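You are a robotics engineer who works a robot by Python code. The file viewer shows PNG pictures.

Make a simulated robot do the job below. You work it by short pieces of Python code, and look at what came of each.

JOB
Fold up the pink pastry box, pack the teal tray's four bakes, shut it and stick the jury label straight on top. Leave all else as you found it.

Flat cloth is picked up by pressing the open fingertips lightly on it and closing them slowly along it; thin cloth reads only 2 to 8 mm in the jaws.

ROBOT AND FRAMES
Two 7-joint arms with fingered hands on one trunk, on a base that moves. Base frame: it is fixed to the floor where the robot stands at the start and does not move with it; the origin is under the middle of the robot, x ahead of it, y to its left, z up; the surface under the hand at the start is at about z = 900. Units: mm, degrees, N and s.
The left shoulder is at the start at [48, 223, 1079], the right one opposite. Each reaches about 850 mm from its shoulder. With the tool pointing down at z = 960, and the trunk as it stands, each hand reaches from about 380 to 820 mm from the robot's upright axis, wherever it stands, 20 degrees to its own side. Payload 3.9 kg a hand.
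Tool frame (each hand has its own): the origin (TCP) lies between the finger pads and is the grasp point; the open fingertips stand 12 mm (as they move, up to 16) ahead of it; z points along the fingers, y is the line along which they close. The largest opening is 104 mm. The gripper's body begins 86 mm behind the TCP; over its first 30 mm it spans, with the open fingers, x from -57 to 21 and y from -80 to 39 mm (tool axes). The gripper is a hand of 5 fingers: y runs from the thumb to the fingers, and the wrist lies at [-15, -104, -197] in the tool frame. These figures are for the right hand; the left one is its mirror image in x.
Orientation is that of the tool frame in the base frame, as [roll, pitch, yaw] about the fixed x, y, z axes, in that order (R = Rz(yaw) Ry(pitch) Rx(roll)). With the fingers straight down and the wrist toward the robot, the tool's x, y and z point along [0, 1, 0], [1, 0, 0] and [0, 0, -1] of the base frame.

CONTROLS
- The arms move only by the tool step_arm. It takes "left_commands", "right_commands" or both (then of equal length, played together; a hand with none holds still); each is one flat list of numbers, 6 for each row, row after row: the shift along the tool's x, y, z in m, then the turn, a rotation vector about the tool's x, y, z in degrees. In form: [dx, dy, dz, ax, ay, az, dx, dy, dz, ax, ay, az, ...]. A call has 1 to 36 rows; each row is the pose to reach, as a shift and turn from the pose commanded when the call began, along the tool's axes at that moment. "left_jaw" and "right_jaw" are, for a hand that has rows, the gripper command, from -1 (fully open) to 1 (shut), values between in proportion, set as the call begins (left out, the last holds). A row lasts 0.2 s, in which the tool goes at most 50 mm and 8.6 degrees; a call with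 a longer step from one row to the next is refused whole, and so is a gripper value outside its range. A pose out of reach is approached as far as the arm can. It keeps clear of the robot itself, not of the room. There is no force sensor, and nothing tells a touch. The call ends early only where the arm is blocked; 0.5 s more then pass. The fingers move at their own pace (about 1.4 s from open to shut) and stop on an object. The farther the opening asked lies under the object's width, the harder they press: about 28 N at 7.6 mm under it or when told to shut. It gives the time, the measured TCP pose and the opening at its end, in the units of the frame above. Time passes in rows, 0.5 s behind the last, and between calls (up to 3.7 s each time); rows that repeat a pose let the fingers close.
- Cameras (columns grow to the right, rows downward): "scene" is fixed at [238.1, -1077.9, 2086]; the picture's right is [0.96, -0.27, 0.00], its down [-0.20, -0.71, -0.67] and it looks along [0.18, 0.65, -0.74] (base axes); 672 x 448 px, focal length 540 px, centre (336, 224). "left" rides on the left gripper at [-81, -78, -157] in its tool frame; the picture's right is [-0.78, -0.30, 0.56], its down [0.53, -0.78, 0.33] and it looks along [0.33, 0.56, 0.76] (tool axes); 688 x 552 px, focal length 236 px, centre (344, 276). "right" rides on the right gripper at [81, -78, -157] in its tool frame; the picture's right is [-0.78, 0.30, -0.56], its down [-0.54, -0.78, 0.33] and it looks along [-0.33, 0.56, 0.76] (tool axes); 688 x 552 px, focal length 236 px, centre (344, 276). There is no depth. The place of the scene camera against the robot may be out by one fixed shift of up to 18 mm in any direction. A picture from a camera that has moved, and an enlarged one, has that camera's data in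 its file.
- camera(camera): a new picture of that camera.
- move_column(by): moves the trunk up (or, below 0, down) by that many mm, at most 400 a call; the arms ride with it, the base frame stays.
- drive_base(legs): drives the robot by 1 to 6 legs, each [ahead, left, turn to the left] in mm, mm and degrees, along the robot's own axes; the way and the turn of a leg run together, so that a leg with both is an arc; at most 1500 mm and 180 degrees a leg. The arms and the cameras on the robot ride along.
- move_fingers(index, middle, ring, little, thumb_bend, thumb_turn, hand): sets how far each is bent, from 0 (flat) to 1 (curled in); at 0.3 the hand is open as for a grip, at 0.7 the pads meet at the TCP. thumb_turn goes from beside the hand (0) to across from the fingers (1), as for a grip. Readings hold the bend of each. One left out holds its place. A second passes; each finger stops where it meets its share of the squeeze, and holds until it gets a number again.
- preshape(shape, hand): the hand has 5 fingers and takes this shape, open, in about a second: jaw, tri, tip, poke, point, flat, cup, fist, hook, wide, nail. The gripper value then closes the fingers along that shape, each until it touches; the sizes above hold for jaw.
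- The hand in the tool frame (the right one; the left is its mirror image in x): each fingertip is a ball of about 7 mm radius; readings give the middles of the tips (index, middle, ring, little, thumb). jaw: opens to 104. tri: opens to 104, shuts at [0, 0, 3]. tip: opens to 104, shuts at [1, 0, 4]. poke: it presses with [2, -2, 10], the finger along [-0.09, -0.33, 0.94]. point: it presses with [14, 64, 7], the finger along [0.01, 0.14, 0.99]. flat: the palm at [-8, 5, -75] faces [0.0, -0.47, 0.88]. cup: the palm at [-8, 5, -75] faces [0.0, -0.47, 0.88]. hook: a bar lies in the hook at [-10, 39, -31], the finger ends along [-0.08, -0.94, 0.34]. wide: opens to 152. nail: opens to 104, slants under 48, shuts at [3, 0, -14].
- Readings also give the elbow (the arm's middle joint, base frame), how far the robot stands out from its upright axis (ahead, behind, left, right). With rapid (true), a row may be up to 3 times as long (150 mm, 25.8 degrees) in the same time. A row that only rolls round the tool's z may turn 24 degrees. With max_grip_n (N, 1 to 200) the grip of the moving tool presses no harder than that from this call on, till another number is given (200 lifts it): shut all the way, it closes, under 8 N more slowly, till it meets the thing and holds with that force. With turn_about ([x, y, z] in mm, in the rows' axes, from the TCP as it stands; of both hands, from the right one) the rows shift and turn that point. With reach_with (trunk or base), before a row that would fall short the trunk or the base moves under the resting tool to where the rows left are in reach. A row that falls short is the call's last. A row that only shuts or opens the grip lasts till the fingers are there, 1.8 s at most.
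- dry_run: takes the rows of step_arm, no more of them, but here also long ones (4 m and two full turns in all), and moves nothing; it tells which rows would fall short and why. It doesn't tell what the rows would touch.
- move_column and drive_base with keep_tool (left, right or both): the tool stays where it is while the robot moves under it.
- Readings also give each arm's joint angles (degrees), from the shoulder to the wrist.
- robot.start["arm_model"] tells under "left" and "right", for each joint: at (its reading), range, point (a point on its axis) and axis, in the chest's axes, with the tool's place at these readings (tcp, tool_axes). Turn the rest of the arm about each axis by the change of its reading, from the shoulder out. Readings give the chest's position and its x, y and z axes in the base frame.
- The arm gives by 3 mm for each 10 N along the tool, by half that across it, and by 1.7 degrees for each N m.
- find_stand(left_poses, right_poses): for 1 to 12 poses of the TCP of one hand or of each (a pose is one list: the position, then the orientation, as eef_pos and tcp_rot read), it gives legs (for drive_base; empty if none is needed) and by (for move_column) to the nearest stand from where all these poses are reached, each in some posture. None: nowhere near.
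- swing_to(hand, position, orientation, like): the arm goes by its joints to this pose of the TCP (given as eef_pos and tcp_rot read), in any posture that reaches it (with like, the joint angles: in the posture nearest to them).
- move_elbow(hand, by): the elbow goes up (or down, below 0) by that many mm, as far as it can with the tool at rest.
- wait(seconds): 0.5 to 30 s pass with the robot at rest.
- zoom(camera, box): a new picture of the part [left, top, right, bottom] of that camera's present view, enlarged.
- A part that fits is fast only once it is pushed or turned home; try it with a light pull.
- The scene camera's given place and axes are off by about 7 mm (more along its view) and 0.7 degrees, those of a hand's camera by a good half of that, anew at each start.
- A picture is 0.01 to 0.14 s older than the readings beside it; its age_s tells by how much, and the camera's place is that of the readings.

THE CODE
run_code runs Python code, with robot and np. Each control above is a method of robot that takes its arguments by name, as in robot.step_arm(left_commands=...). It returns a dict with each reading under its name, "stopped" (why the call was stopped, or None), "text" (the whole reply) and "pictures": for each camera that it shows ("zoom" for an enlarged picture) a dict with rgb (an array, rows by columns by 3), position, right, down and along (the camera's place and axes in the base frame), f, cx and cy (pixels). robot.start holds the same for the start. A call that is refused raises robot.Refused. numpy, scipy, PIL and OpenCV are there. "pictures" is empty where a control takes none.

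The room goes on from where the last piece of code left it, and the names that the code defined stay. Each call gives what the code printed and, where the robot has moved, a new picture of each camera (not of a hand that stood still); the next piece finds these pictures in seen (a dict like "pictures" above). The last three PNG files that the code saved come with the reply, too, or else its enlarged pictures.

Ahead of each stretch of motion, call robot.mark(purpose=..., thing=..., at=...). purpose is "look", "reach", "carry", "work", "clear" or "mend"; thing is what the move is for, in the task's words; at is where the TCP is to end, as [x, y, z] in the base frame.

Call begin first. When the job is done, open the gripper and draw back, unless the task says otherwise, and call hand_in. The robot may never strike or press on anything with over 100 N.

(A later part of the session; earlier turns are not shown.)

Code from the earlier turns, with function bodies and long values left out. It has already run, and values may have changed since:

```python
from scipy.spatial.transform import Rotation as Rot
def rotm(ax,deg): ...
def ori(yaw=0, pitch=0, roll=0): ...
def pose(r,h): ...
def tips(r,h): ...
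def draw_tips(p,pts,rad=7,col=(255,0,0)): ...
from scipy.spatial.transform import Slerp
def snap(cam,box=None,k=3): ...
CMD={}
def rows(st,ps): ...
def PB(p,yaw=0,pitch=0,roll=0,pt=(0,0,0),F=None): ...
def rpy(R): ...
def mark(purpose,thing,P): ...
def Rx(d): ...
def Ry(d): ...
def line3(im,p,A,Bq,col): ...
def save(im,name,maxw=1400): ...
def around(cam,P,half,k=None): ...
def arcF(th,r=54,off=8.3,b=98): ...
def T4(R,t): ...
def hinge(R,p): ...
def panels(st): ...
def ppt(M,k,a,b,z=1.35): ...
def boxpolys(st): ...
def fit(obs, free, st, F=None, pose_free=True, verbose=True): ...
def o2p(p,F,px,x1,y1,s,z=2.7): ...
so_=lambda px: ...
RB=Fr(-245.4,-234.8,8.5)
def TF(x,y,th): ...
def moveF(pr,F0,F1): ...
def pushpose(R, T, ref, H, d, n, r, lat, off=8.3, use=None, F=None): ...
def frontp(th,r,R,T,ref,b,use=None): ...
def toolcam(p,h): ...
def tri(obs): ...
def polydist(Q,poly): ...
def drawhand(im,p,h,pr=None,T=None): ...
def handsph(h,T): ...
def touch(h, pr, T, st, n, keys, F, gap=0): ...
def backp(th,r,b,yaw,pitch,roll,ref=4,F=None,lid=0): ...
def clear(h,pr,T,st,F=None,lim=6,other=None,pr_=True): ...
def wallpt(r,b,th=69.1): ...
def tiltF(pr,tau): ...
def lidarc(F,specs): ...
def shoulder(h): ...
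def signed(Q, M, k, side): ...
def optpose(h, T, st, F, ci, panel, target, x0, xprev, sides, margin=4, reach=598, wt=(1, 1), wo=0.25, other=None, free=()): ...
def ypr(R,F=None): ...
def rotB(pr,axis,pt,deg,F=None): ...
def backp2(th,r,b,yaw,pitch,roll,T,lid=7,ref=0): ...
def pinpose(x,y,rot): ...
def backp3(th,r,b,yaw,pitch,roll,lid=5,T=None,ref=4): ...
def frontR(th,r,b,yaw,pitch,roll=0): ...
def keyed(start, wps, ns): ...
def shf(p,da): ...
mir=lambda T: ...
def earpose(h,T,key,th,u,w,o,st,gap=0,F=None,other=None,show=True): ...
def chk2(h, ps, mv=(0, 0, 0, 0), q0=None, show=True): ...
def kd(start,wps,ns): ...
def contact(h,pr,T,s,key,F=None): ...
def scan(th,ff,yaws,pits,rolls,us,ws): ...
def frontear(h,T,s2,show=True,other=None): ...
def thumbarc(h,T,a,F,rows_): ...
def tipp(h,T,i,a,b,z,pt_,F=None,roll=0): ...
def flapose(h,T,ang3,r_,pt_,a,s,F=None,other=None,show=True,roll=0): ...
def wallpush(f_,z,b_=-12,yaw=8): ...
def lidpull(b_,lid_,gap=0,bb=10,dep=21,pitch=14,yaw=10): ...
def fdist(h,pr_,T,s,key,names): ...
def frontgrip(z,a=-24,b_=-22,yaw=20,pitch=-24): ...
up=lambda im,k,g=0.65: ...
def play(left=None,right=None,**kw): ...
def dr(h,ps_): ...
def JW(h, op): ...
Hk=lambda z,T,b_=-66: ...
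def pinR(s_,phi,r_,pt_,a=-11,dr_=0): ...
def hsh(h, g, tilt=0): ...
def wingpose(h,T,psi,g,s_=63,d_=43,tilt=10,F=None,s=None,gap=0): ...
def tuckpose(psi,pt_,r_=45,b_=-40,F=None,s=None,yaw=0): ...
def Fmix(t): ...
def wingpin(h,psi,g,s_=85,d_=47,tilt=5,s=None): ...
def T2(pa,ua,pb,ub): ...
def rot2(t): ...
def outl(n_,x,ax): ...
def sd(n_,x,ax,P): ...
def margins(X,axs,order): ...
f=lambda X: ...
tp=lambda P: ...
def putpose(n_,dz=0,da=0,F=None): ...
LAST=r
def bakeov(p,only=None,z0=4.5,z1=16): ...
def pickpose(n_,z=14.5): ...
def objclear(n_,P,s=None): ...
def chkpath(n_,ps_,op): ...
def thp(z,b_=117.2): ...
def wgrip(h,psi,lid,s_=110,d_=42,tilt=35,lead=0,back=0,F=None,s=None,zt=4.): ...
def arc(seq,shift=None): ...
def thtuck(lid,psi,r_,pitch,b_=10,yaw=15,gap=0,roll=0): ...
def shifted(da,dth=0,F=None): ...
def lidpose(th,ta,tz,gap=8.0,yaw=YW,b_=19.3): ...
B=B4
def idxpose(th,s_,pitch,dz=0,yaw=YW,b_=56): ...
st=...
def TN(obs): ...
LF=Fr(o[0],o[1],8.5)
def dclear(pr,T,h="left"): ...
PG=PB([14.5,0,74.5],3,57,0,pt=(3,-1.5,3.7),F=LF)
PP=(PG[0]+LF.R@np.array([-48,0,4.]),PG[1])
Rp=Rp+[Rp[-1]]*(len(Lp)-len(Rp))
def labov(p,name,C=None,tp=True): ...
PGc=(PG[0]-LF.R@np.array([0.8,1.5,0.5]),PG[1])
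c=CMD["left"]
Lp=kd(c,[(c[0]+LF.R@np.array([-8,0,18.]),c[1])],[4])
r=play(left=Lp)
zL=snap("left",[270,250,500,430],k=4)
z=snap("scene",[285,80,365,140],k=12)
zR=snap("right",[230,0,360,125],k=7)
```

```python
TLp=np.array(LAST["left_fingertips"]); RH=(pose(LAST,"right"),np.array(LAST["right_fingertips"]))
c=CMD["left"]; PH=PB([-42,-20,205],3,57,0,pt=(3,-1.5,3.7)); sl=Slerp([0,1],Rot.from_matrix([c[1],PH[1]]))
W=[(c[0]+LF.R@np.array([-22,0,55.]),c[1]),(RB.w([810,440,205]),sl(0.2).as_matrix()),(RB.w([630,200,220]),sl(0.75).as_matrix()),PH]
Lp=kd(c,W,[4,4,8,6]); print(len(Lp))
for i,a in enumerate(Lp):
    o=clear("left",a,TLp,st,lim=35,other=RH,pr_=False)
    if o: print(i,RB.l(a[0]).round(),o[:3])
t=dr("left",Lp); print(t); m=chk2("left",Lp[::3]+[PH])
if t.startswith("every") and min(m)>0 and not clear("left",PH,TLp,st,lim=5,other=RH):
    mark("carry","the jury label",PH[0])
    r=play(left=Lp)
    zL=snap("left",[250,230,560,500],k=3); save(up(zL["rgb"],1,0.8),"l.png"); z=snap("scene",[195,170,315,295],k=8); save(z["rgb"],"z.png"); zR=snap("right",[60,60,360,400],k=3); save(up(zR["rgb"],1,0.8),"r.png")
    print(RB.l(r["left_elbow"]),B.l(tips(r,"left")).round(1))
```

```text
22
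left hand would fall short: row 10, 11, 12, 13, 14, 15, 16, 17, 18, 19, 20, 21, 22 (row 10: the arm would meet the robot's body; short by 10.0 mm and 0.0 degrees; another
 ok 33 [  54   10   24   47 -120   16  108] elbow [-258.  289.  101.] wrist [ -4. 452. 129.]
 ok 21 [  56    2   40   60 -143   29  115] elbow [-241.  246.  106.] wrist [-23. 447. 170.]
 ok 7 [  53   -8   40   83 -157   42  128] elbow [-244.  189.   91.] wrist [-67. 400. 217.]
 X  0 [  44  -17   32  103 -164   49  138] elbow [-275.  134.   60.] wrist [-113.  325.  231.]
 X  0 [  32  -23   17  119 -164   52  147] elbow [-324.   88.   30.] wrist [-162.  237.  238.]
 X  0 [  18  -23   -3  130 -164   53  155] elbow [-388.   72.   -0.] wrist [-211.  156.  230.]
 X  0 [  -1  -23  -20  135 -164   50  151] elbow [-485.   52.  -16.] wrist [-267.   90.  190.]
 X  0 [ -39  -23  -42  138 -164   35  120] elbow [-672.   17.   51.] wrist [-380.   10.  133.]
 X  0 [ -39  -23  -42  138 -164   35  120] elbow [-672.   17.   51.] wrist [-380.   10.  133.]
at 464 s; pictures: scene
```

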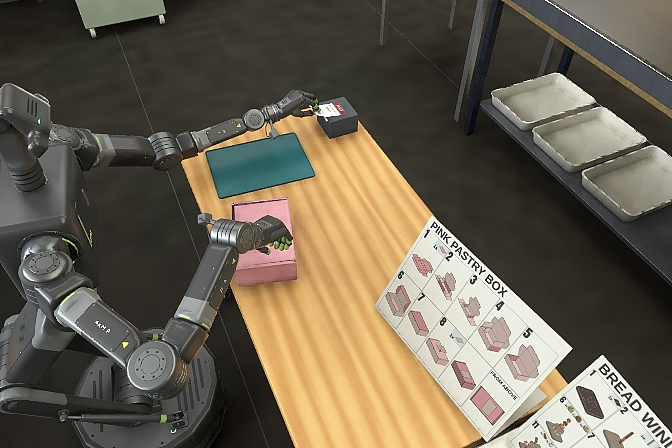

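```python
print(t); print(robot.dry_run(left_commands=rows(c,Lp))["text"][:900])
PE=PB([-42,-20,93],3,57,0,pt=(3,-1.5,3.7))
for q0 in ([20,20,-30,110,0,-30,30],[30,40,-60,110,30,-30,30],[10,10,-40,120,-120,50,140]):
    chk2("left",[PH,PE],q0=q0)
for nm,W,ns in [("out",[(c[0]+LF.R@np.array([-22,10,55.]),c[1]),(RB.w([790,520,200]),sl(0.4).as_matrix()),(RB.w([640,290,220]),sl(0.9).as_matrix()),PH],[4,4,8,7]),
             ("yaw",[(c[0]+LF.R@np.array([-22,0,55.]),c[1]),(RB.w([810,440,205]),RB.R@ori(-22,52)),(RB.w([640,200,220]),RB.R@ori(-35,50)),PH],[4,4,8,6]),
             ("pitch",[(c[0]+LF.R@np.array([-22,0,55.]),c[1]),(RB.w([810,440,205]),RB.R@ori(-12,38)),(RB.w([640,200,220]),RB.R@ori(-20,38)),PH],[4,4,8,6])]:
    Lq=kd(c,W,ns); print(nm,len(Lq),robot.dry_run(left_commands=rows(c,Lq))["text"][:400])
```

```text
left hand would fall short: row 10, 11, 12, 13, 14, 15, 16, 17, 18, 19, 20, 21, 22 (row 10: the arm would meet the robot's body; short by 10.0 mm and 0.0 degrees; another
left hand would fall short: row 10, 11, 12, 13, 14, 15, 16, 17, 18, 19, 20, 21, 22 (row 10: the arm would meet the robot's body; short by 10.0 mm and 0.0 degrees; another posture of the arm reaches the last pose; with reach_with the robot looks for a place from which the rows are in reach)
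left fingertips at the last pose, as now bent (base frame): [[269.0, -105.0, 1112.0], [270.0, -88.0, 1111.0], [266.0, -72.0, 1111.0], [257.0, -56.0, 1118.0], [261.0, -98.0, 1102.0]]
 ok 18 [ 33  -2 -57 126 -45 -80  41] elbow [-328.  182.   10.] wrist [-267.  -20.  228.]
 ok 26 [ 20   5 -60 118 -58 -66  58] elbow [-400.  213.  -25.] wrist [-267.  -20.  116.]
 ok 18 [ 34  -2 -57 126 -45 -80  41] elbow [-327.  183.   11.] wrist [-267.  -20.  228.]
 ok 26 [ 20   5 -60 118 -58 -66  58] elbow [-400.  213.  -25.] wrist [-267.  -20.  116.]
 X  0 [ -39  -23  -42  138 -164   35  120] elbow [-672.   17.   51.] wrist [-380.   10.  133.]
 X  0 [ -26  -23  -25  121 -164   14  120] elbow [-613.   31.   11.] wrist [-312.   27.   48.]
out 23 left hand would fall short: row 15, 16, 17, 18, 19, 20, 21, 22, 23 (row 15: the arm would meet the robot's body; short by 18.0 mm and 0.0 degrees; another posture of the arm reaches the last pose; with reach_with the robot looks for a place from which the rows are in reach)
left fingertips at the last pose, as now bent (base frame): [[269.0, -105.0, 1112.0], [270.0, -88.0, 1111.0], [266.0, -72.0, 
yaw 22 left hand would fall short: row 18, 19, 20, 21, 22 (row 18: joint 5, 7 at its end (1 is at the shoulder); short by 23.0 mm and 3.0 degrees; another posture of the arm reaches the last pose; with reach_with the robot looks for a place from which the rows are in reach)
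left fingertips at the last pose, as now bent (base frame): [[269.0, -105.0, 1112.0], [270.0, -88.0, 1111.0], [266.0, -72.0, 1111.0]
pitch 22 left hand would fall short: row 14, 15, 16, 17, 18, 19, 20, 21, 22 (row 14: joint 5, 7 at its end (1 is at the shoulder); short by 43.0 mm and 0.0 degrees; another posture of the arm reaches the last pose; with reach_with the robot looks for a place from which the rows are in reach)
left fingertips at the last pose, as now bent (base frame): [[269.0, -105.0, 1112.0], [270.0, -88.0, 1111.0], [266.0
at 464 s; pictures: scene
```

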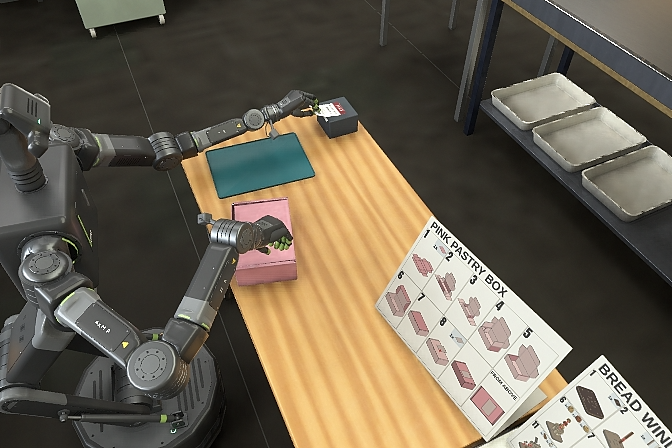

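```python
OKp={}
for nm,y1,y2,p1 in [("a",12,12,60),("b",18,18,62),("c",25,22,62),("d",10,5,66)]:
    W=[(c[0]+LF.R@np.array([-20,-12,48.]),RB.R@ori(y1,p1)),(RB.w([820,410,195]),RB.R@ori(y2,p1)),(RB.w([640,190,218]),RB.R@ori(-2,57)),PH]
    Lq=kd(c,W,[4,4,8,6]); t=robot.dry_run(left_commands=rows(c,Lq+[PE]))["text"]; print(nm,len(Lq),t[:230].split("\n")[0],chk2("left",Lq[::2],show=False)); OKp[nm]=Lq
```

```text
a 22 left hand would fall short: row 7, 8, 9, 10, 11, 12, 13, 14, 15, 16, 17, 18, 19, 20, 21, 22, 23 (row 7: the arm would meet the robot's body; short by 4.0 mm and 0.0 degrees; another posture of the arm reaches the last pose; with r [31, 19, 9, -99, -99, -99, -99, -99, -99, -99, -99]
b 22 left hand would fall short: row 7, 8, 9, 10, 11, 12, 13, 14, 15, 16, 17, 18, 19, 20, 21, 22, 23 (row 7: the arm would meet the robot's body; short by 19.0 mm and 0.0 degrees; another posture of the arm reaches the last pose; with  [29, 16, 6, -99, -99, -99, -99, -99, -99, -99, -99]
c 22 every row is in reach [26, 14, 5, -99, -99, -99, -99, -99, -99, -99, -99]
d 22 left hand would fall short: row 10, 11, 12, 13, 14, 15, 16, 17, 18, 19, 20, 21, 22, 23 (row 10: the arm would meet the robot's body; short by 26.0 mm and 1.0 degrees; another posture of the arm reaches the last pose; with reach_wi [36, 29, 19, 8, 0, -99, -99, -99, -99, -99, -99]
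at 464 s; pictures: scene
```

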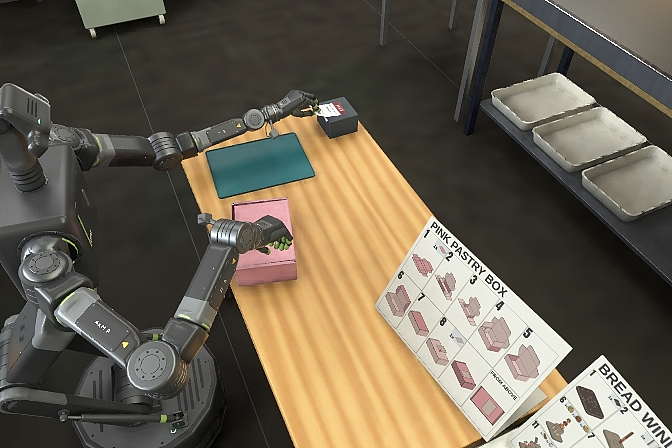

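```python
for nm,d1,y1,p1,P2,y2,p2 in [("e",[-20,-12,48],30,62,[820,410,195],25,62),("f",[-22,-20,30],22,64,[820,400,170],20,64),("g",[-22,-20,30],15,64,[820,400,170],14,64),("h",[-22,-25,25],15,62,[830,400,155],14,62),("i",[-22,-25,25],22,62,[830,400,155],18,60),("j",[-22,-25,25],8,62,[830,400,150],8,62),("k",[-15,-25,30],20,60,[845,400,160],18,60)]:
    W=[(c[0]+LF.R@np.array(d1,float),RB.R@ori(y1,p1)),(RB.w(P2),RB.R@ori(y2,p2)),(RB.w([640,190,212]),RB.R@ori(-4,57)),PH]
    Lq=kd(c,W,[4,4,8,6]); t=robot.dry_run(left_commands=rows(c,Lq+[PE]))["text"]; print(nm,len(Lq),t[:150].split("\n")[0],chk2("left",Lq[::2],show=False)); OKp[nm]=Lq
```

```text
e 22 every row is in reach [25, 32, 38, 41, 43, 41, 32, 24, 20, 18, 17]
f 22 every row is in reach [30, 32, 39, 42, 43, 42, 32, 24, 20, 18, 17]
g 22 left hand would fall short: row 8, 9, 10, 11, 12, 13, 14, 15, 16, 17, 18, 19, 20, 21, 22, 23 (row 8: the arm would meet the robot's body; short by 11. [33, 23, 12, -99, -99, -99, -99, -99, -99, -99, -99]
h 22 left hand would fall short: row 9, 10, 11, 12, 13, 14, 15, 16, 17, 18, 19, 20, 21, 22, 23 (row 9: the arm would meet the robot's body; short by 31.0 m [31, 19, 10, -99, -99, -99, -99, -99, -99, -99, -99]
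i 22 every row is in reach [28, 17, 7, -99, -99, -99, -99, -99, -99, -99, -99]
j 22 left hand would fall short: row 9, 10, 11, 12, 13, 14, 15, 16, 17, 18, 19, 20, 21, 22, 23 (row 9: the arm would meet the robot's body; short by 16.0 m [35, 25, 16, 5, -99, -99, -99, -99, -99, -99, -99]
k 22 left hand would fall short: row 7, 8, 9, 10, 11, 12, 13, 14, 15, 16, 17, 18, 19, 20, 21, 22, 23 (row 7: the arm would meet the robot's body; short by  [28, 15, 6, -99, -99, -99, -99, -99, -99, -99, -99]
at 464 s; pictures: scene
```

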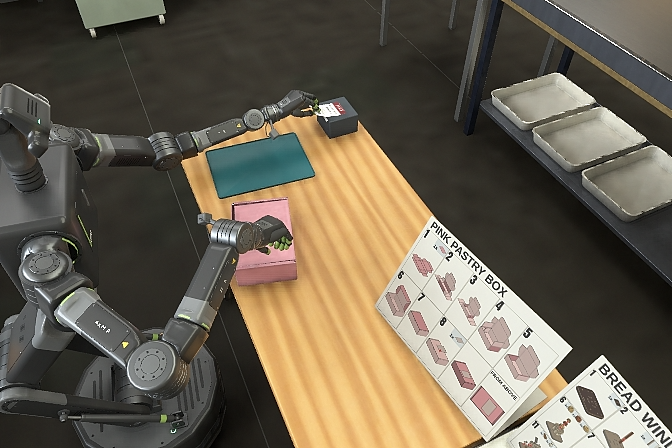

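```python
W=[(c[0]+LF.R@np.array([-22,-17,40.]),RB.R@ori(28,63)),(RB.w([820,402,185]),RB.R@ori(23,63)),(RB.w([640,190,214]),RB.R@ori(-4,57)),PH]
Lq=kd(c,W,[4,4,8,6]); t=robot.dry_run(left_commands=rows(c,Lq+[PE]))["text"]; print(t[:100]); m=chk2("left",Lq[::2])
bad=[(i,o[:2]) for i,a in enumerate(Lq) for o in [clear("left",a,TLp,st,lim=10,other=RH,pr_=False)] if o]; print(bad)
if t.startswith("every") and min(m)>0 and not bad:
    mark("carry","the jury label",PH[0])
    r=play(left=Lq)
    zL=snap("left",[250,230,560,500],k=3); save(up(zL["rgb"],1,0.8),"l.png"); z=snap("scene",[195,170,315,295],k=8); save(z["rgb"],"z.png"); zR=snap("right",[60,60,360,400],k=3); save(up(zR["rgb"],1,0.8),"r.png")
    print(RB.l(r["left_elbow"]),B.l(tips(r,"left")).round(1))
```

```text
every row is in reach
left fingertips at the last pose, as now bent (base frame): [[269.0, -105.0, 9
 ok 26 [  56    3   36   48 -120   13   94] elbow [-245.  253.  103.] wrist [  3. 427. 118.]
 ok 33 [ 50  10   3  54 -76 -19  76] elbow [-270.  280.   81.] wrist [ 15. 371. 127.]
 ok 39 [ 49  16 -14  62 -64 -37  77] elbow [-282.  304.   80.] wrist [ 13. 332. 145.]
 ok 42 [ 45  19 -21  77 -52 -47  67] elbow [-298.  314.   69.] wrist [-15. 285. 172.]
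 ok 43 [ 42  20 -25  90 -44 -53  61] elbow [-312.  318.   59.] wrist [-50. 243. 190.]
 ok 42 [ 40  20 -28 102 -37 -58  54] elbow [-323.  316.   48.] wrist [-91. 203. 206.]
 ok 32 [ 38  18 -31 112 -33 -63  48] elbow [-328.  305.   39.] wrist [-131.  162.  220.]
 ok 24 [ 37  15 -35 120 -30 -68  44] elbow [-327.  288.   31.] wrist [-168.  123.  230.]
 ok 20 [ 36  11 -40 124 -32 -72  42] elbow [-325.  264.   24.] wrist [-199.   84.  234.]
 ok 18 [ 35   6 -47 126 -37 -76  41] elbow [-323.  231.   18.] wrist [-227.   40.  233.]
 ok 17 [ 34   0 -54 127 -42 -79  41] elbow [-325.  198.   13.] wrist [-254.   -1.  230.]
[]
t 471.9 stopped None
left B: [-41.8 -24.2 209.4] err [ 2.3 -1.1  1.1] rot err [ 0.  -0.3  0.2] w 0.0 bend [0.71, 0.71, 0.72, 0.72, 0.69, 1.0] q [ 38   1 -60 126 -44 -84  45]
right B: [  17.  -126.2  149.9] err [ 2.  -1.2 -0.1] rot err [ 0.3  0.  -0.1] w 10.3 bend [0.68, 0.67, 0.67, 0.67, 0.66, 1.0] q [ 82  56 -68 111  79 -60  14]
[323.3 341.6  25.2] [[-35.8 -30.9 210.1]
 [-37.1 -13.2 210.3]
 [-42.6   2.9 209.2]
 [-52.4  17.3 217.4]
 [-44.1 -25.5 202.8]]
at 472 s; pictures: scene, left, l.png, z.png, r.png
```

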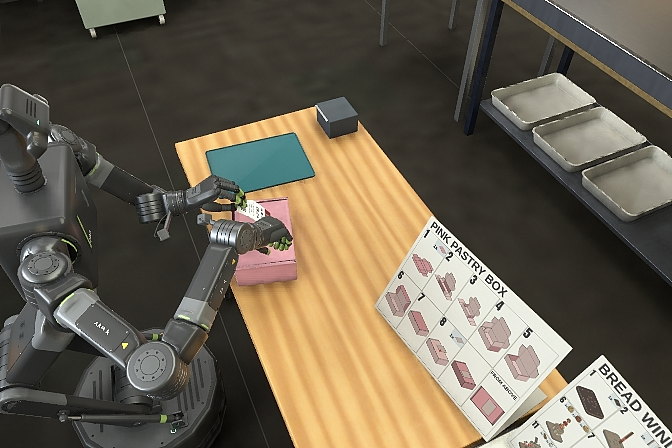

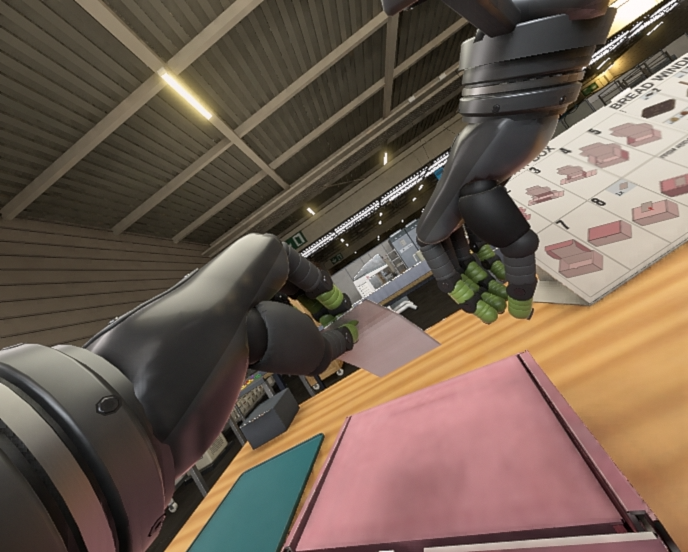

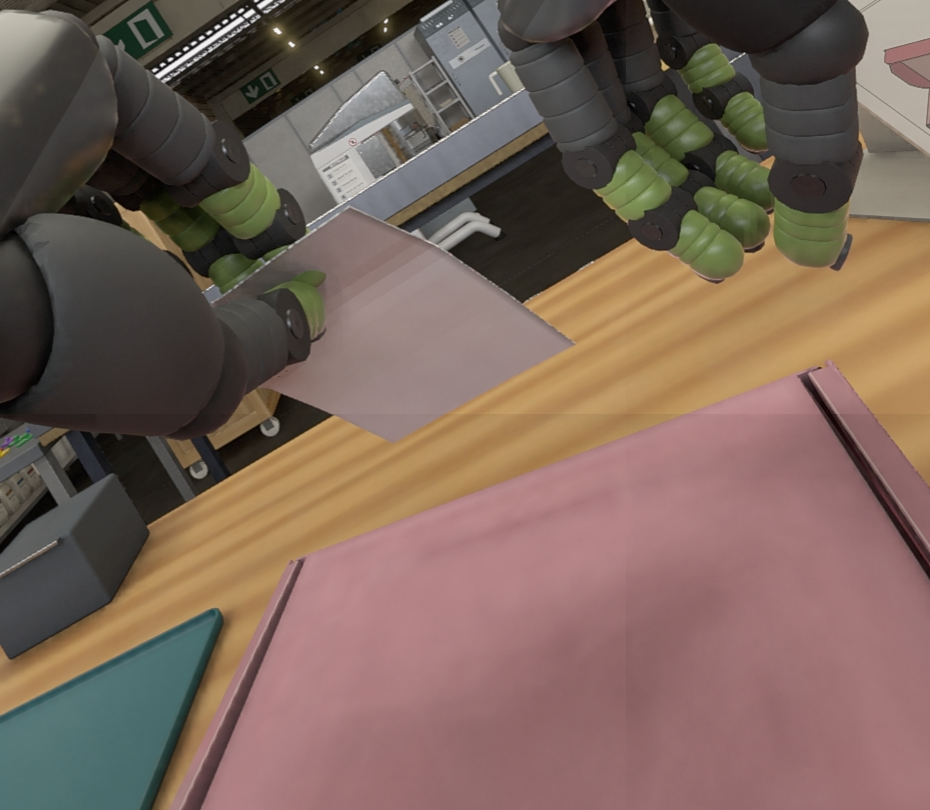

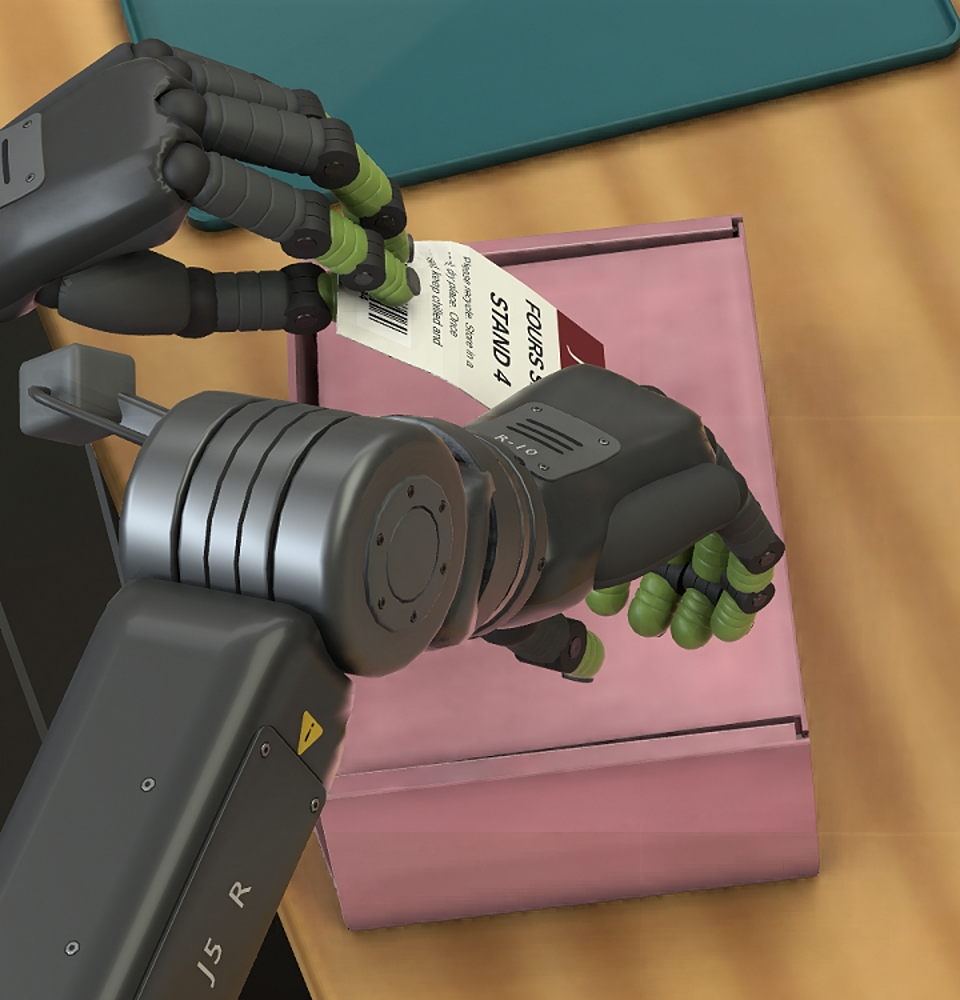

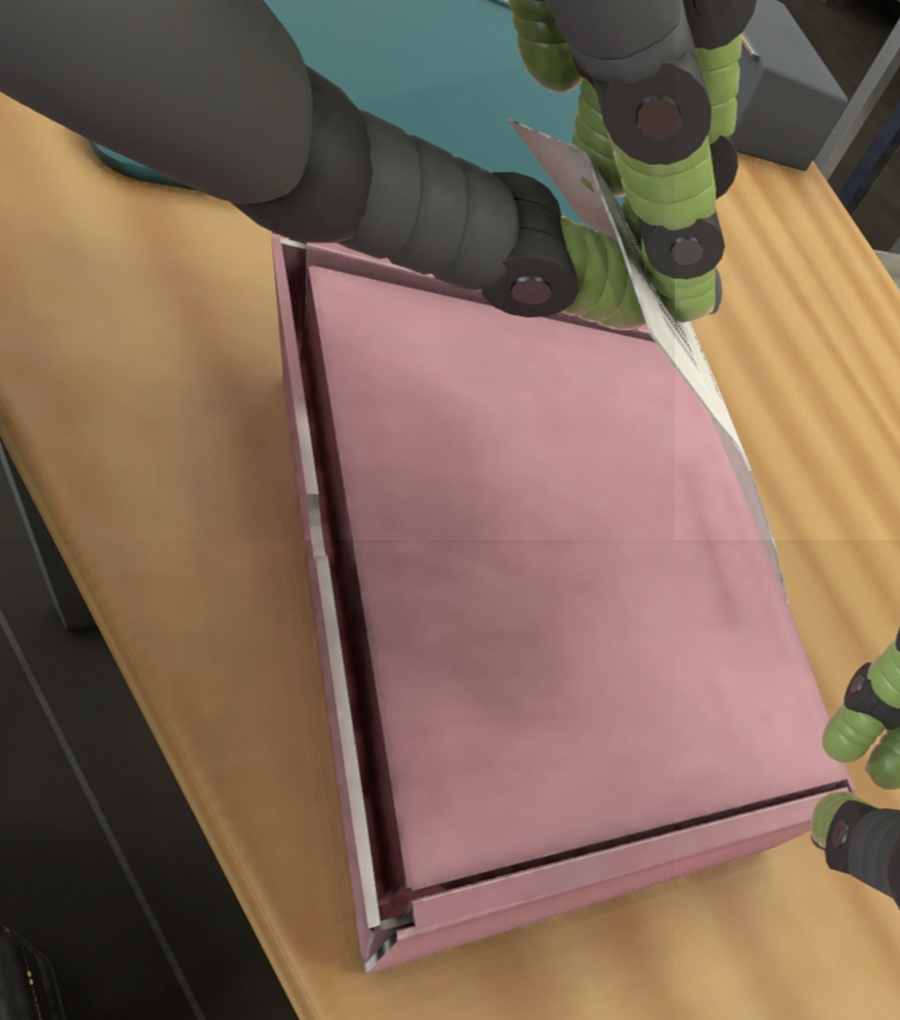

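```python
pLf=snap("left")
obs=[(z,(347,929),"sR",-80,-124,-1.35),(z,(820,873),"sR",80,-124,-1.35),(z,(810,739),"sR",80,-197,-1.35),(z,(741,217),"sL",80,197,-1.35),
(zL,(292,561),"sL",80,197,-1.35),(zL,(831,362),"sR",80,-197,-1.35),(zL,(304,560),"lid",152,112.5,-1.35),(zL,(797,377),"lid",152,-112.5,-1.35),
(zR,(310,266),"lid",306.7,112.5,-1.35),(zR,(408,889),"lid",306.7,-112.5,-1.35),(zR,(372,925),"f",-151.7,-120.6,0),(zR,(277,238),"f",-151.7,120.6,0),(zR,(852,788),"sR",80,-197,-1.35)]
s2,B5=fit(obs,["lid","b","f"],st); print("theta",180-s2["b"]-s2["lid"])
LC={"FR":[(zL,(575,345)),(zR,(787,600))],"FL":[(zL,(394,442)),(z,(604,344))],"NR":[(zL,(350,207)),(z,(337,332)),(zR,(652,335))],"kR":[(zL,(447,250)),(z,(448,380))]}
LY={}
for k,v in LC.items():
    x,e=TN(v); LY[k]=x; print(k,B5.l(x).round(1),e)
d=B5.l(LY["FL"])-B5.l(LY["FR"]); print("far edge",d,np.linalg.norm(d),np.degrees(np.arctan2(-d[0],d[1])))
d=B5.l(LY["FR"])-B5.l(LY["NR"]); print("right edge",d,np.linalg.norm(d),np.degrees(np.arctan2(d[1],d[0])))
print(B5.l(tips(LAST,"left")).round(1))
```

```text
pose [309.3 -81.2] -6.89 {'lid': 91.5, 'b': 90.9, 'f': 84.3} res [ 0.5 -0.1  0.1  0.1 -0.1  0.5  0.5 -1.5 -1.2  2.1 -0.1  1.5  0.9  0.7 -0.6  1.8  0.3  0.3  0.1 -1.1  0.6 -0.5 -0.2 -2.6  3.8  5.8]
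theta -2.41914958832092
FR [ 21.2 -66.6 140.9] [-0.1  0.   0.   0.1]
FL [ 26.4   9.  133. ] [-0. -0.  0.  0.]
NR [-54.4 -57.8 219.6] [-0.3  0.5 -0.6  0.5  1.  -0.1]
kR [-22.  -61.1 195.2] [-1.2 -0.2  0.2  1.2]
far edge [ 5.2 75.6 -7.9] 76.21980678054611 -3.912031134550035
right edge [ 75.6  -8.9 -78.7] 109.5169115985337 -6.679045937673574
[[-36.6 -31.8 210.1]
 [-38.1 -14.2 210.3]
 [-43.7   1.9 209.2]
 [-53.6  16.2 217.4]
 [-45.  -26.5 202.8]]
at 472 s; pictures: none, as the robot has not moved
```

```python
B=B5; st=dict(s2,lid=180-s2["b"]+1.7)
act=pose(LAST,"left"); eL=act[0]-CMD["left"][0]
loc={k:act[1].T@(v-act[0]) for k,v in LY.items()}
Rn=B.R@rotm([0,0,1],3.6)@rotm([1,0,0],5.5)@B.R.T@act[1]
fc=(loc["FR"]+loc["FL"])/2
PT=(B.w([57,-20,87])-Rn@fc,Rn)
for k in loc: print(k,B.l(PT[0]+Rn@loc[k]).round(1))
print(B.l(PT[0]),ypr(B.R.T@Rn)); TLp=np.array(LAST["left_fingertips"])
Rerr=act[1]@CMD["left"][1].T
PTc=(PT[0]-eL,Rerr.T@Rn); Lp=kd(CMD["left"],[PTc],[6]); t=dr("left",Lp); print(t); o=clear("left",PT,TLp,st,lim=15,other=RH)
if t.startswith("every") and not [a for a in o if a[0]<10]:
    mark("carry","the jury label",PT[0])
    r=play(left=Lp)
    zL=snap("left",[250,230,560,500],k=3); save(up(zL["rgb"],1,0.8),"l.png"); z=snap("scene",[215,180,315,295],k=8); save(z["rgb"],"z.png"); zR=snap("right",[130,110,360,400],k=3); save(up(zR["rgb"],1,0.8),"r.png")
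```

```text
FR [ 56.8 -58.1  87.3]
FL [57.2 18.1 86.7]
NR [-18.8 -61.6 166.5]
kR [ 13.6 -60.6 141.9]
[ -9.2 -27.5 159.5] [14.1 57.6  5.5]
every row is in reach
   
t 473.4 stopped None
left B: [-10.7 -25.9 161.2] err [0.8 0.5 2.9] rot err [-0.2 -0.3  0. ] w 0.0 bend [0.71, 0.71, 0.72, 0.72, 0.69, 1.0] q [ 37   2 -63 116 -48 -80  50]
right B: [  17.  -126.8  149.8] err [ 2.1 -1.3 -0.2] rot err [ 0.3  0.  -0.1] w 10.3 bend [0.68, 0.67, 0.67, 0.67, 0.66, 1.0] q [ 82  56 -68 111  79 -60  14]
at 473 s; pictures: scene, left, l.png, z.png, r.png
```

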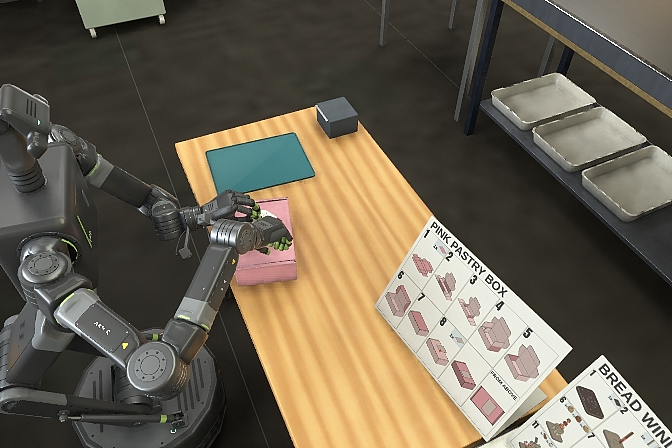

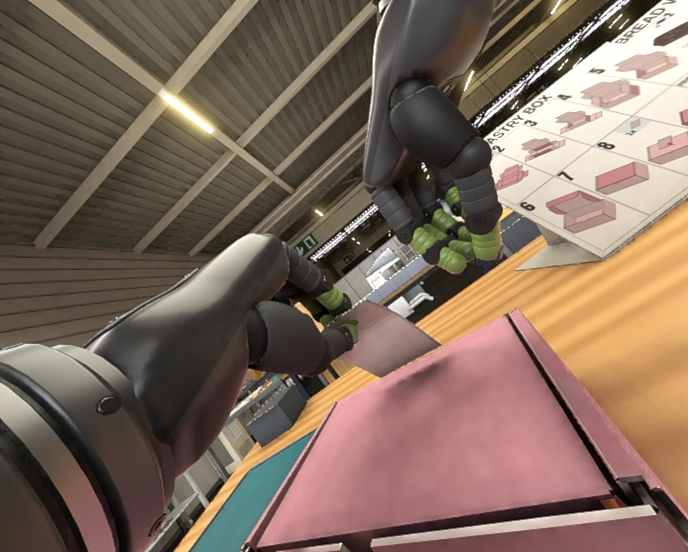

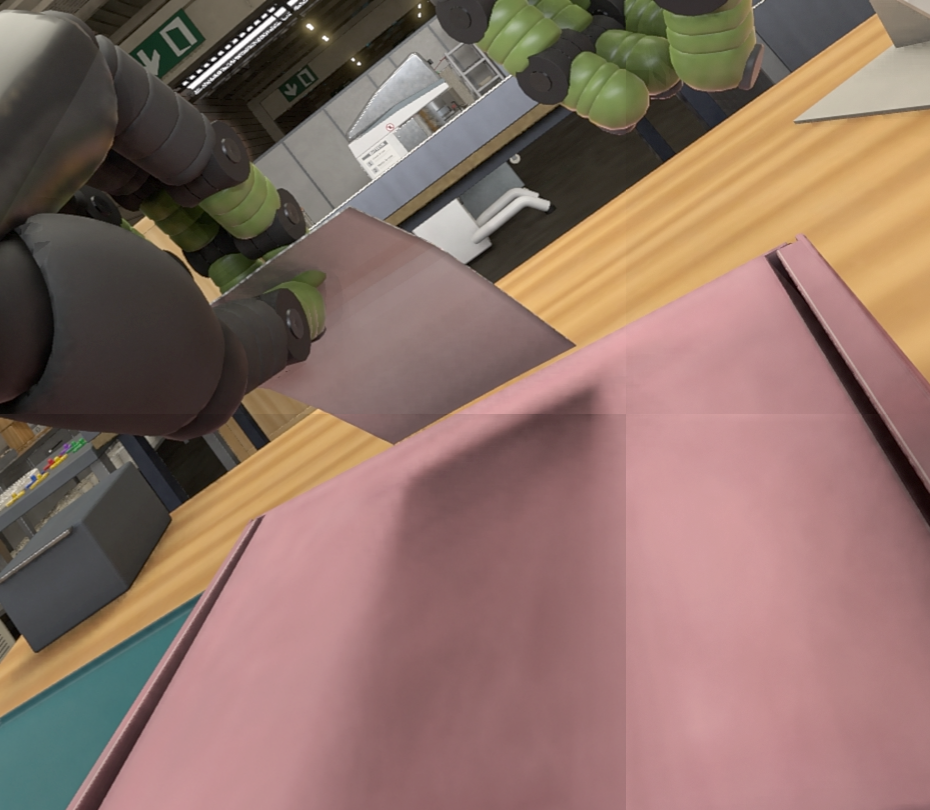

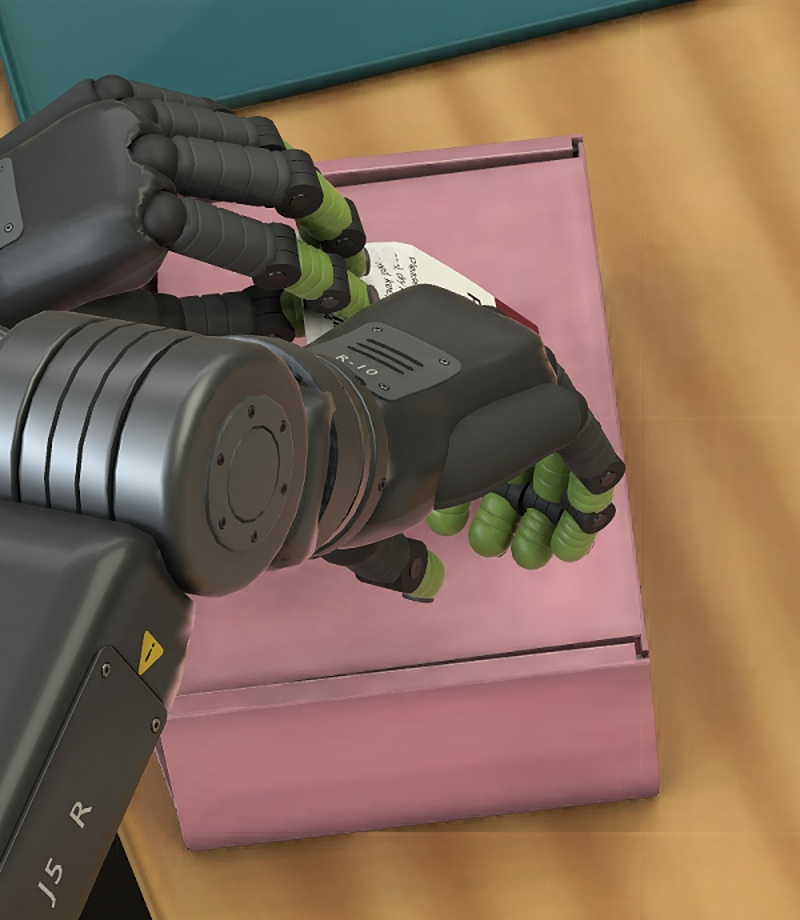

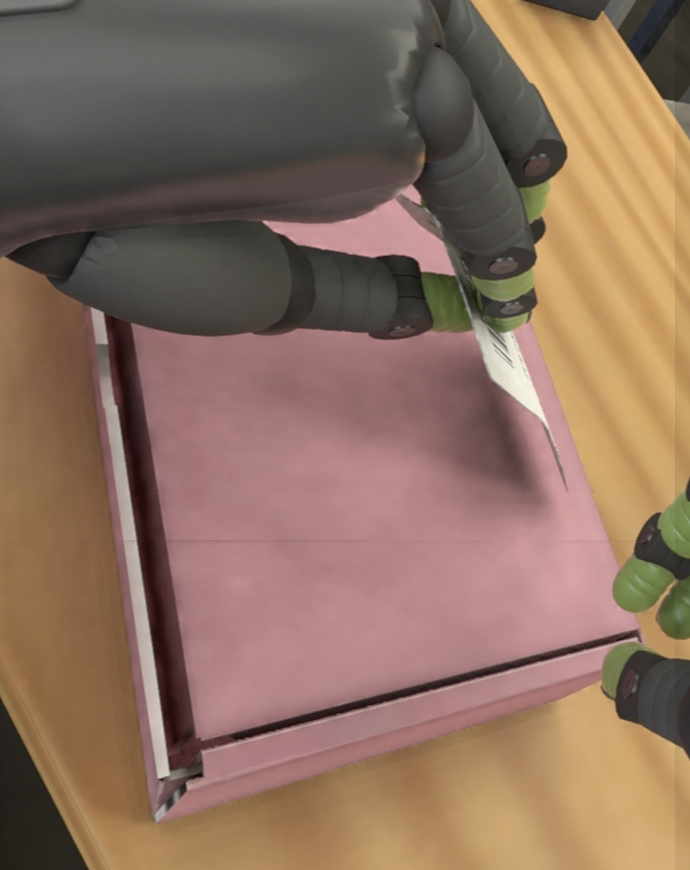

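```python
for k,v in {"FR":[(zL,(576,346)),(zR,(568,492))],"FL":[(zL,(395,443)),(z,(538,330))]}.items():
    x,e=TN(v); LY[k]=x; print(k,B.l(x).round(1),e)
act=pose(LAST,"left"); TLp=np.array(LAST["left_fingertips"]); pin=(TLp[4]+(TLp[0]+TLp[1])/2)/2; print(pin,B.l(act[0]+act[1]@pin))
fcB=B.l((LY["FR"]+LY["FL"])/2); p0=B.l(act[0]+act[1]@pin); print("chord",np.linalg.norm((p0-fcB)[[0,2]]))
eL=act[0]-CMD["left"][0]; Rerr=act[1]@CMD["left"][1].T
def laypose(h,roll,db,c_=98,pt_=0):
    R=B.R@rotm([0,1,0],-pt_)@rotm([1,0,0],roll)@B.R.T@act[1]; p=np.array([fcB[0]-np.sqrt(c_**2-h**2),p0[1]+db,74.7+h]); return (B.w(p)-R@pin,R)
for h in (25,20,16):
  for pt_ in (0,-5):
    P=laypose(h,-3,3,pt_=pt_); print(h,pt_,B.l(P[0]).round(1),B.l(P[0]+TLp@P[1].T)[4].round(1),chk2("left",[P],show=False),end=""); clear("left",P,TLp,st,lim=25,other=RH)
TRs=np.array(LAST["right_fingertips"]); print(TRs)
PL_=laypose(20,-3,3)
for yaw,pt_ in [(0,0),(20,0),(30,-5),(50,0),(20,10),(20,-10),(0,-10)]:
    P=PB([44,-20,83],yaw,pt_,0,pt=TRs[1]); print(yaw,pt_,B.l(P[0]+TRs@P[1].T).round().tolist(),chk2("right",[P],show=False),end=""); clear("right",P,TRs,st,lim=15,other=(PL_,TLp))
```

```text
FR [ 56.  -57.4  87.3] [-0.6  0.3  0.2  0.7]
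FL [55.7 17.5 86.7] [ 0.2  0.  -0.1 -0.2]
[ 0.3 -1.6  2.9] [ -9.2 -25.2 158.4]
chord 96.5518557879153
25 0 [-40.4 -22.8 102.6] [-42.6 -24.   96. ] [26]   thumb2/lid- 12; thumb2/f+ 13; thumb2/tuck+ 15
25 -5 [-40.2 -22.8 102.7] [-42.9 -24.   96.3] [24]   thumb2/lid- 14; thumb2/f+ 17; thumb2/tuck+ 17
20 0 [-41.6 -22.8  97.6] [-43.8 -24.   91. ] [26]   thumb2/lid- 7; thumb2/f+ 8; thumb2/tuck+ 10
20 -5 [-41.4 -22.8  97.7] [-44.1 -24.   91.3] [24]   thumb2/lid- 9; thumb2/f+ 12; thumb2/tuck+ 12
16 0 [-42.4 -22.8  93.6] [-44.6 -24.   87. ] [26]   thumb2/lid- 3; thumb2/f+ 4; thumb2/tuck+ 6
16 -5 [-42.1 -22.8  93.7] [-44.9 -24.   87.3] [25]   thumb2/lid- 5; thumb2/f+ 8; thumb2/tuck+ 8
[[  6.4  11.1   3.8]
 [-10.7  10.5   3.2]
 [-27.   12.1   0.1]
 [-43.1  13.5 -12. ]
 [ -0.3 -11.7   3. ]]
0 0 [[45.0, -3.0, 82.0], [44.0, -20.0, 83.0], [46.0, -36.0, 86.0], [47.0, -52.0, 98.0], [22.0, -10.0, 83.0]] [31]   thumb3/lid- 1; thumb1/other middle2 29
20 0 [[39.0, -4.0, 82.0], [44.0, -20.0, 83.0], [51.0, -35.0, 86.0], [58.0, -49.0, 98.0], [20.0, -18.0, 83.0]] [39]   thumb3/lid- 1; thumb2/other index3 25
30 -5 [[36.0, -5.0, 82.0], [44.0, -20.0, 83.0], [54.0, -33.0, 86.0], [64.0, -46.0, 98.0], [20.0, -22.0, 85.0]] [42]   index3/lid- 1; thumb2/other index3 27
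50 0 [[31.0, -9.0, 82.0], [44.0, -20.0, 83.0], [58.0, -29.0, 86.0], [71.0, -39.0, 98.0], [22.0, -30.0, 83.0]] [46]   thumb3/lid- 1; thumb2/other index3 29
20 10 [[39.0, -4.0, 83.0], [44.0, -20.0, 83.0], [51.0, -35.0, 86.0], [55.0, -50.0, 98.0], [20.0, -18.0, 79.0]] [35]   thumb3/lid- -3; thumb1/other index2 15
20 -10 [[39.0, -4.0, 82.0], [44.0, -20.0, 83.0], [52.0, -35.0, 86.0], [60.0, -49.0, 97.0], [20.0, -18.0, 87.0]] [38]   index3/lid- 1; ring2/b+ 15; thumb2/other index3 30
0 -10 [[44.0, -3.0, 82.0], [44.0, -20.0, 83.0], [46.0, -36.0, 86.0], [50.0, -52.0, 97.0], [22.0, -10.0, 87.0]] [32]   index3/lid- 1; thumb2/other middle3 34
at 473 s; pictures: none, as the robot has not moved
```

```python
W=[laypose(h,ro,db,c_,pt_) for h,ro,db,c_,pt_ in [(71.5,0,0,96.5,0),(55,-1,1,98,-1),(36,-2,2,98,-3),(20,-3,3,97.5,-4)]]
W=[(p[0]-eL,Rerr.T@p[1]) for p in W]; Lp=kd(CMD["left"],W,[3,3,3,4])
RY,RP=8,-7
PRh=PB([45,-18,108],RY,RP,0,pt=TRs[1]); cr=CMD["right"]; sl=Slerp([0,1],Rot.from_matrix([cr[1],PRh[1]]))
Rp=[cr]*3+kd(cr,[(B.w([42,-75,140]),sl(0.5).as_matrix()),PRh],[5,5]); print(len(Lp),len(Rp))
bad=[(i,o[:2]) for i,(a,b) in enumerate(zip(Lp,Rp)) for o in [clear("right",b,TRs,st,lim=5,other=(a,TLp),pr_=False)] if o]; print(bad)
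t=robot.dry_run(left_commands=rows(CMD["left"],Lp),right_commands=rows(cr,Rp))["text"]; print(t[:100])
if t.startswith("every") and not [b for b in bad if b[1][0][0]<15]:
    mark("carry","the jury label",W[-1][0])
    r=play(left=Lp,right=Rp)
    LT=B.w([[-57.15,18,72],[-57.15,-58,72],[57.15,-58,74.7],[57.15,18,74.7]])
    zL=snap("left",[250,200,560,470],k=3); labov(zL,"l.png",LT,tp=False); z=snap("scene",[215,180,315,295],k=8); labov(z,"z.png",LT,tp=False); zR=snap("right",[200,220,450,470],k=4); labov(zR,"r.png",LT,tp=False)
```

```text
13 13
[]
every row is in reach
left fingertips at the last pose, as now bent (base frame): [[273.0, -106.0, 9
t 476.4 stopped None
left B: [-40.1 -22.6  97. ] err [1.6 0.6 2.2] rot err [-0.3 -0.1 -0.1] w 0.0 bend [0.71, 0.71, 0.72, 0.72, 0.69, 1.0] q [ 30   6 -67 117 -52 -80  58]
right B: [ 36.7 -10.5 112.5] err [ 3.1 -1.7  0. ] rot err [ 0.1  0.2 -0.1] w 10.3 bend [0.68, 0.67, 0.67, 0.67, 0.66, 1.0] q [ 88  23 -79  93  60 -89  68]
at 476 s; pictures: scene, right, left, l.png, z.png, r.png
```

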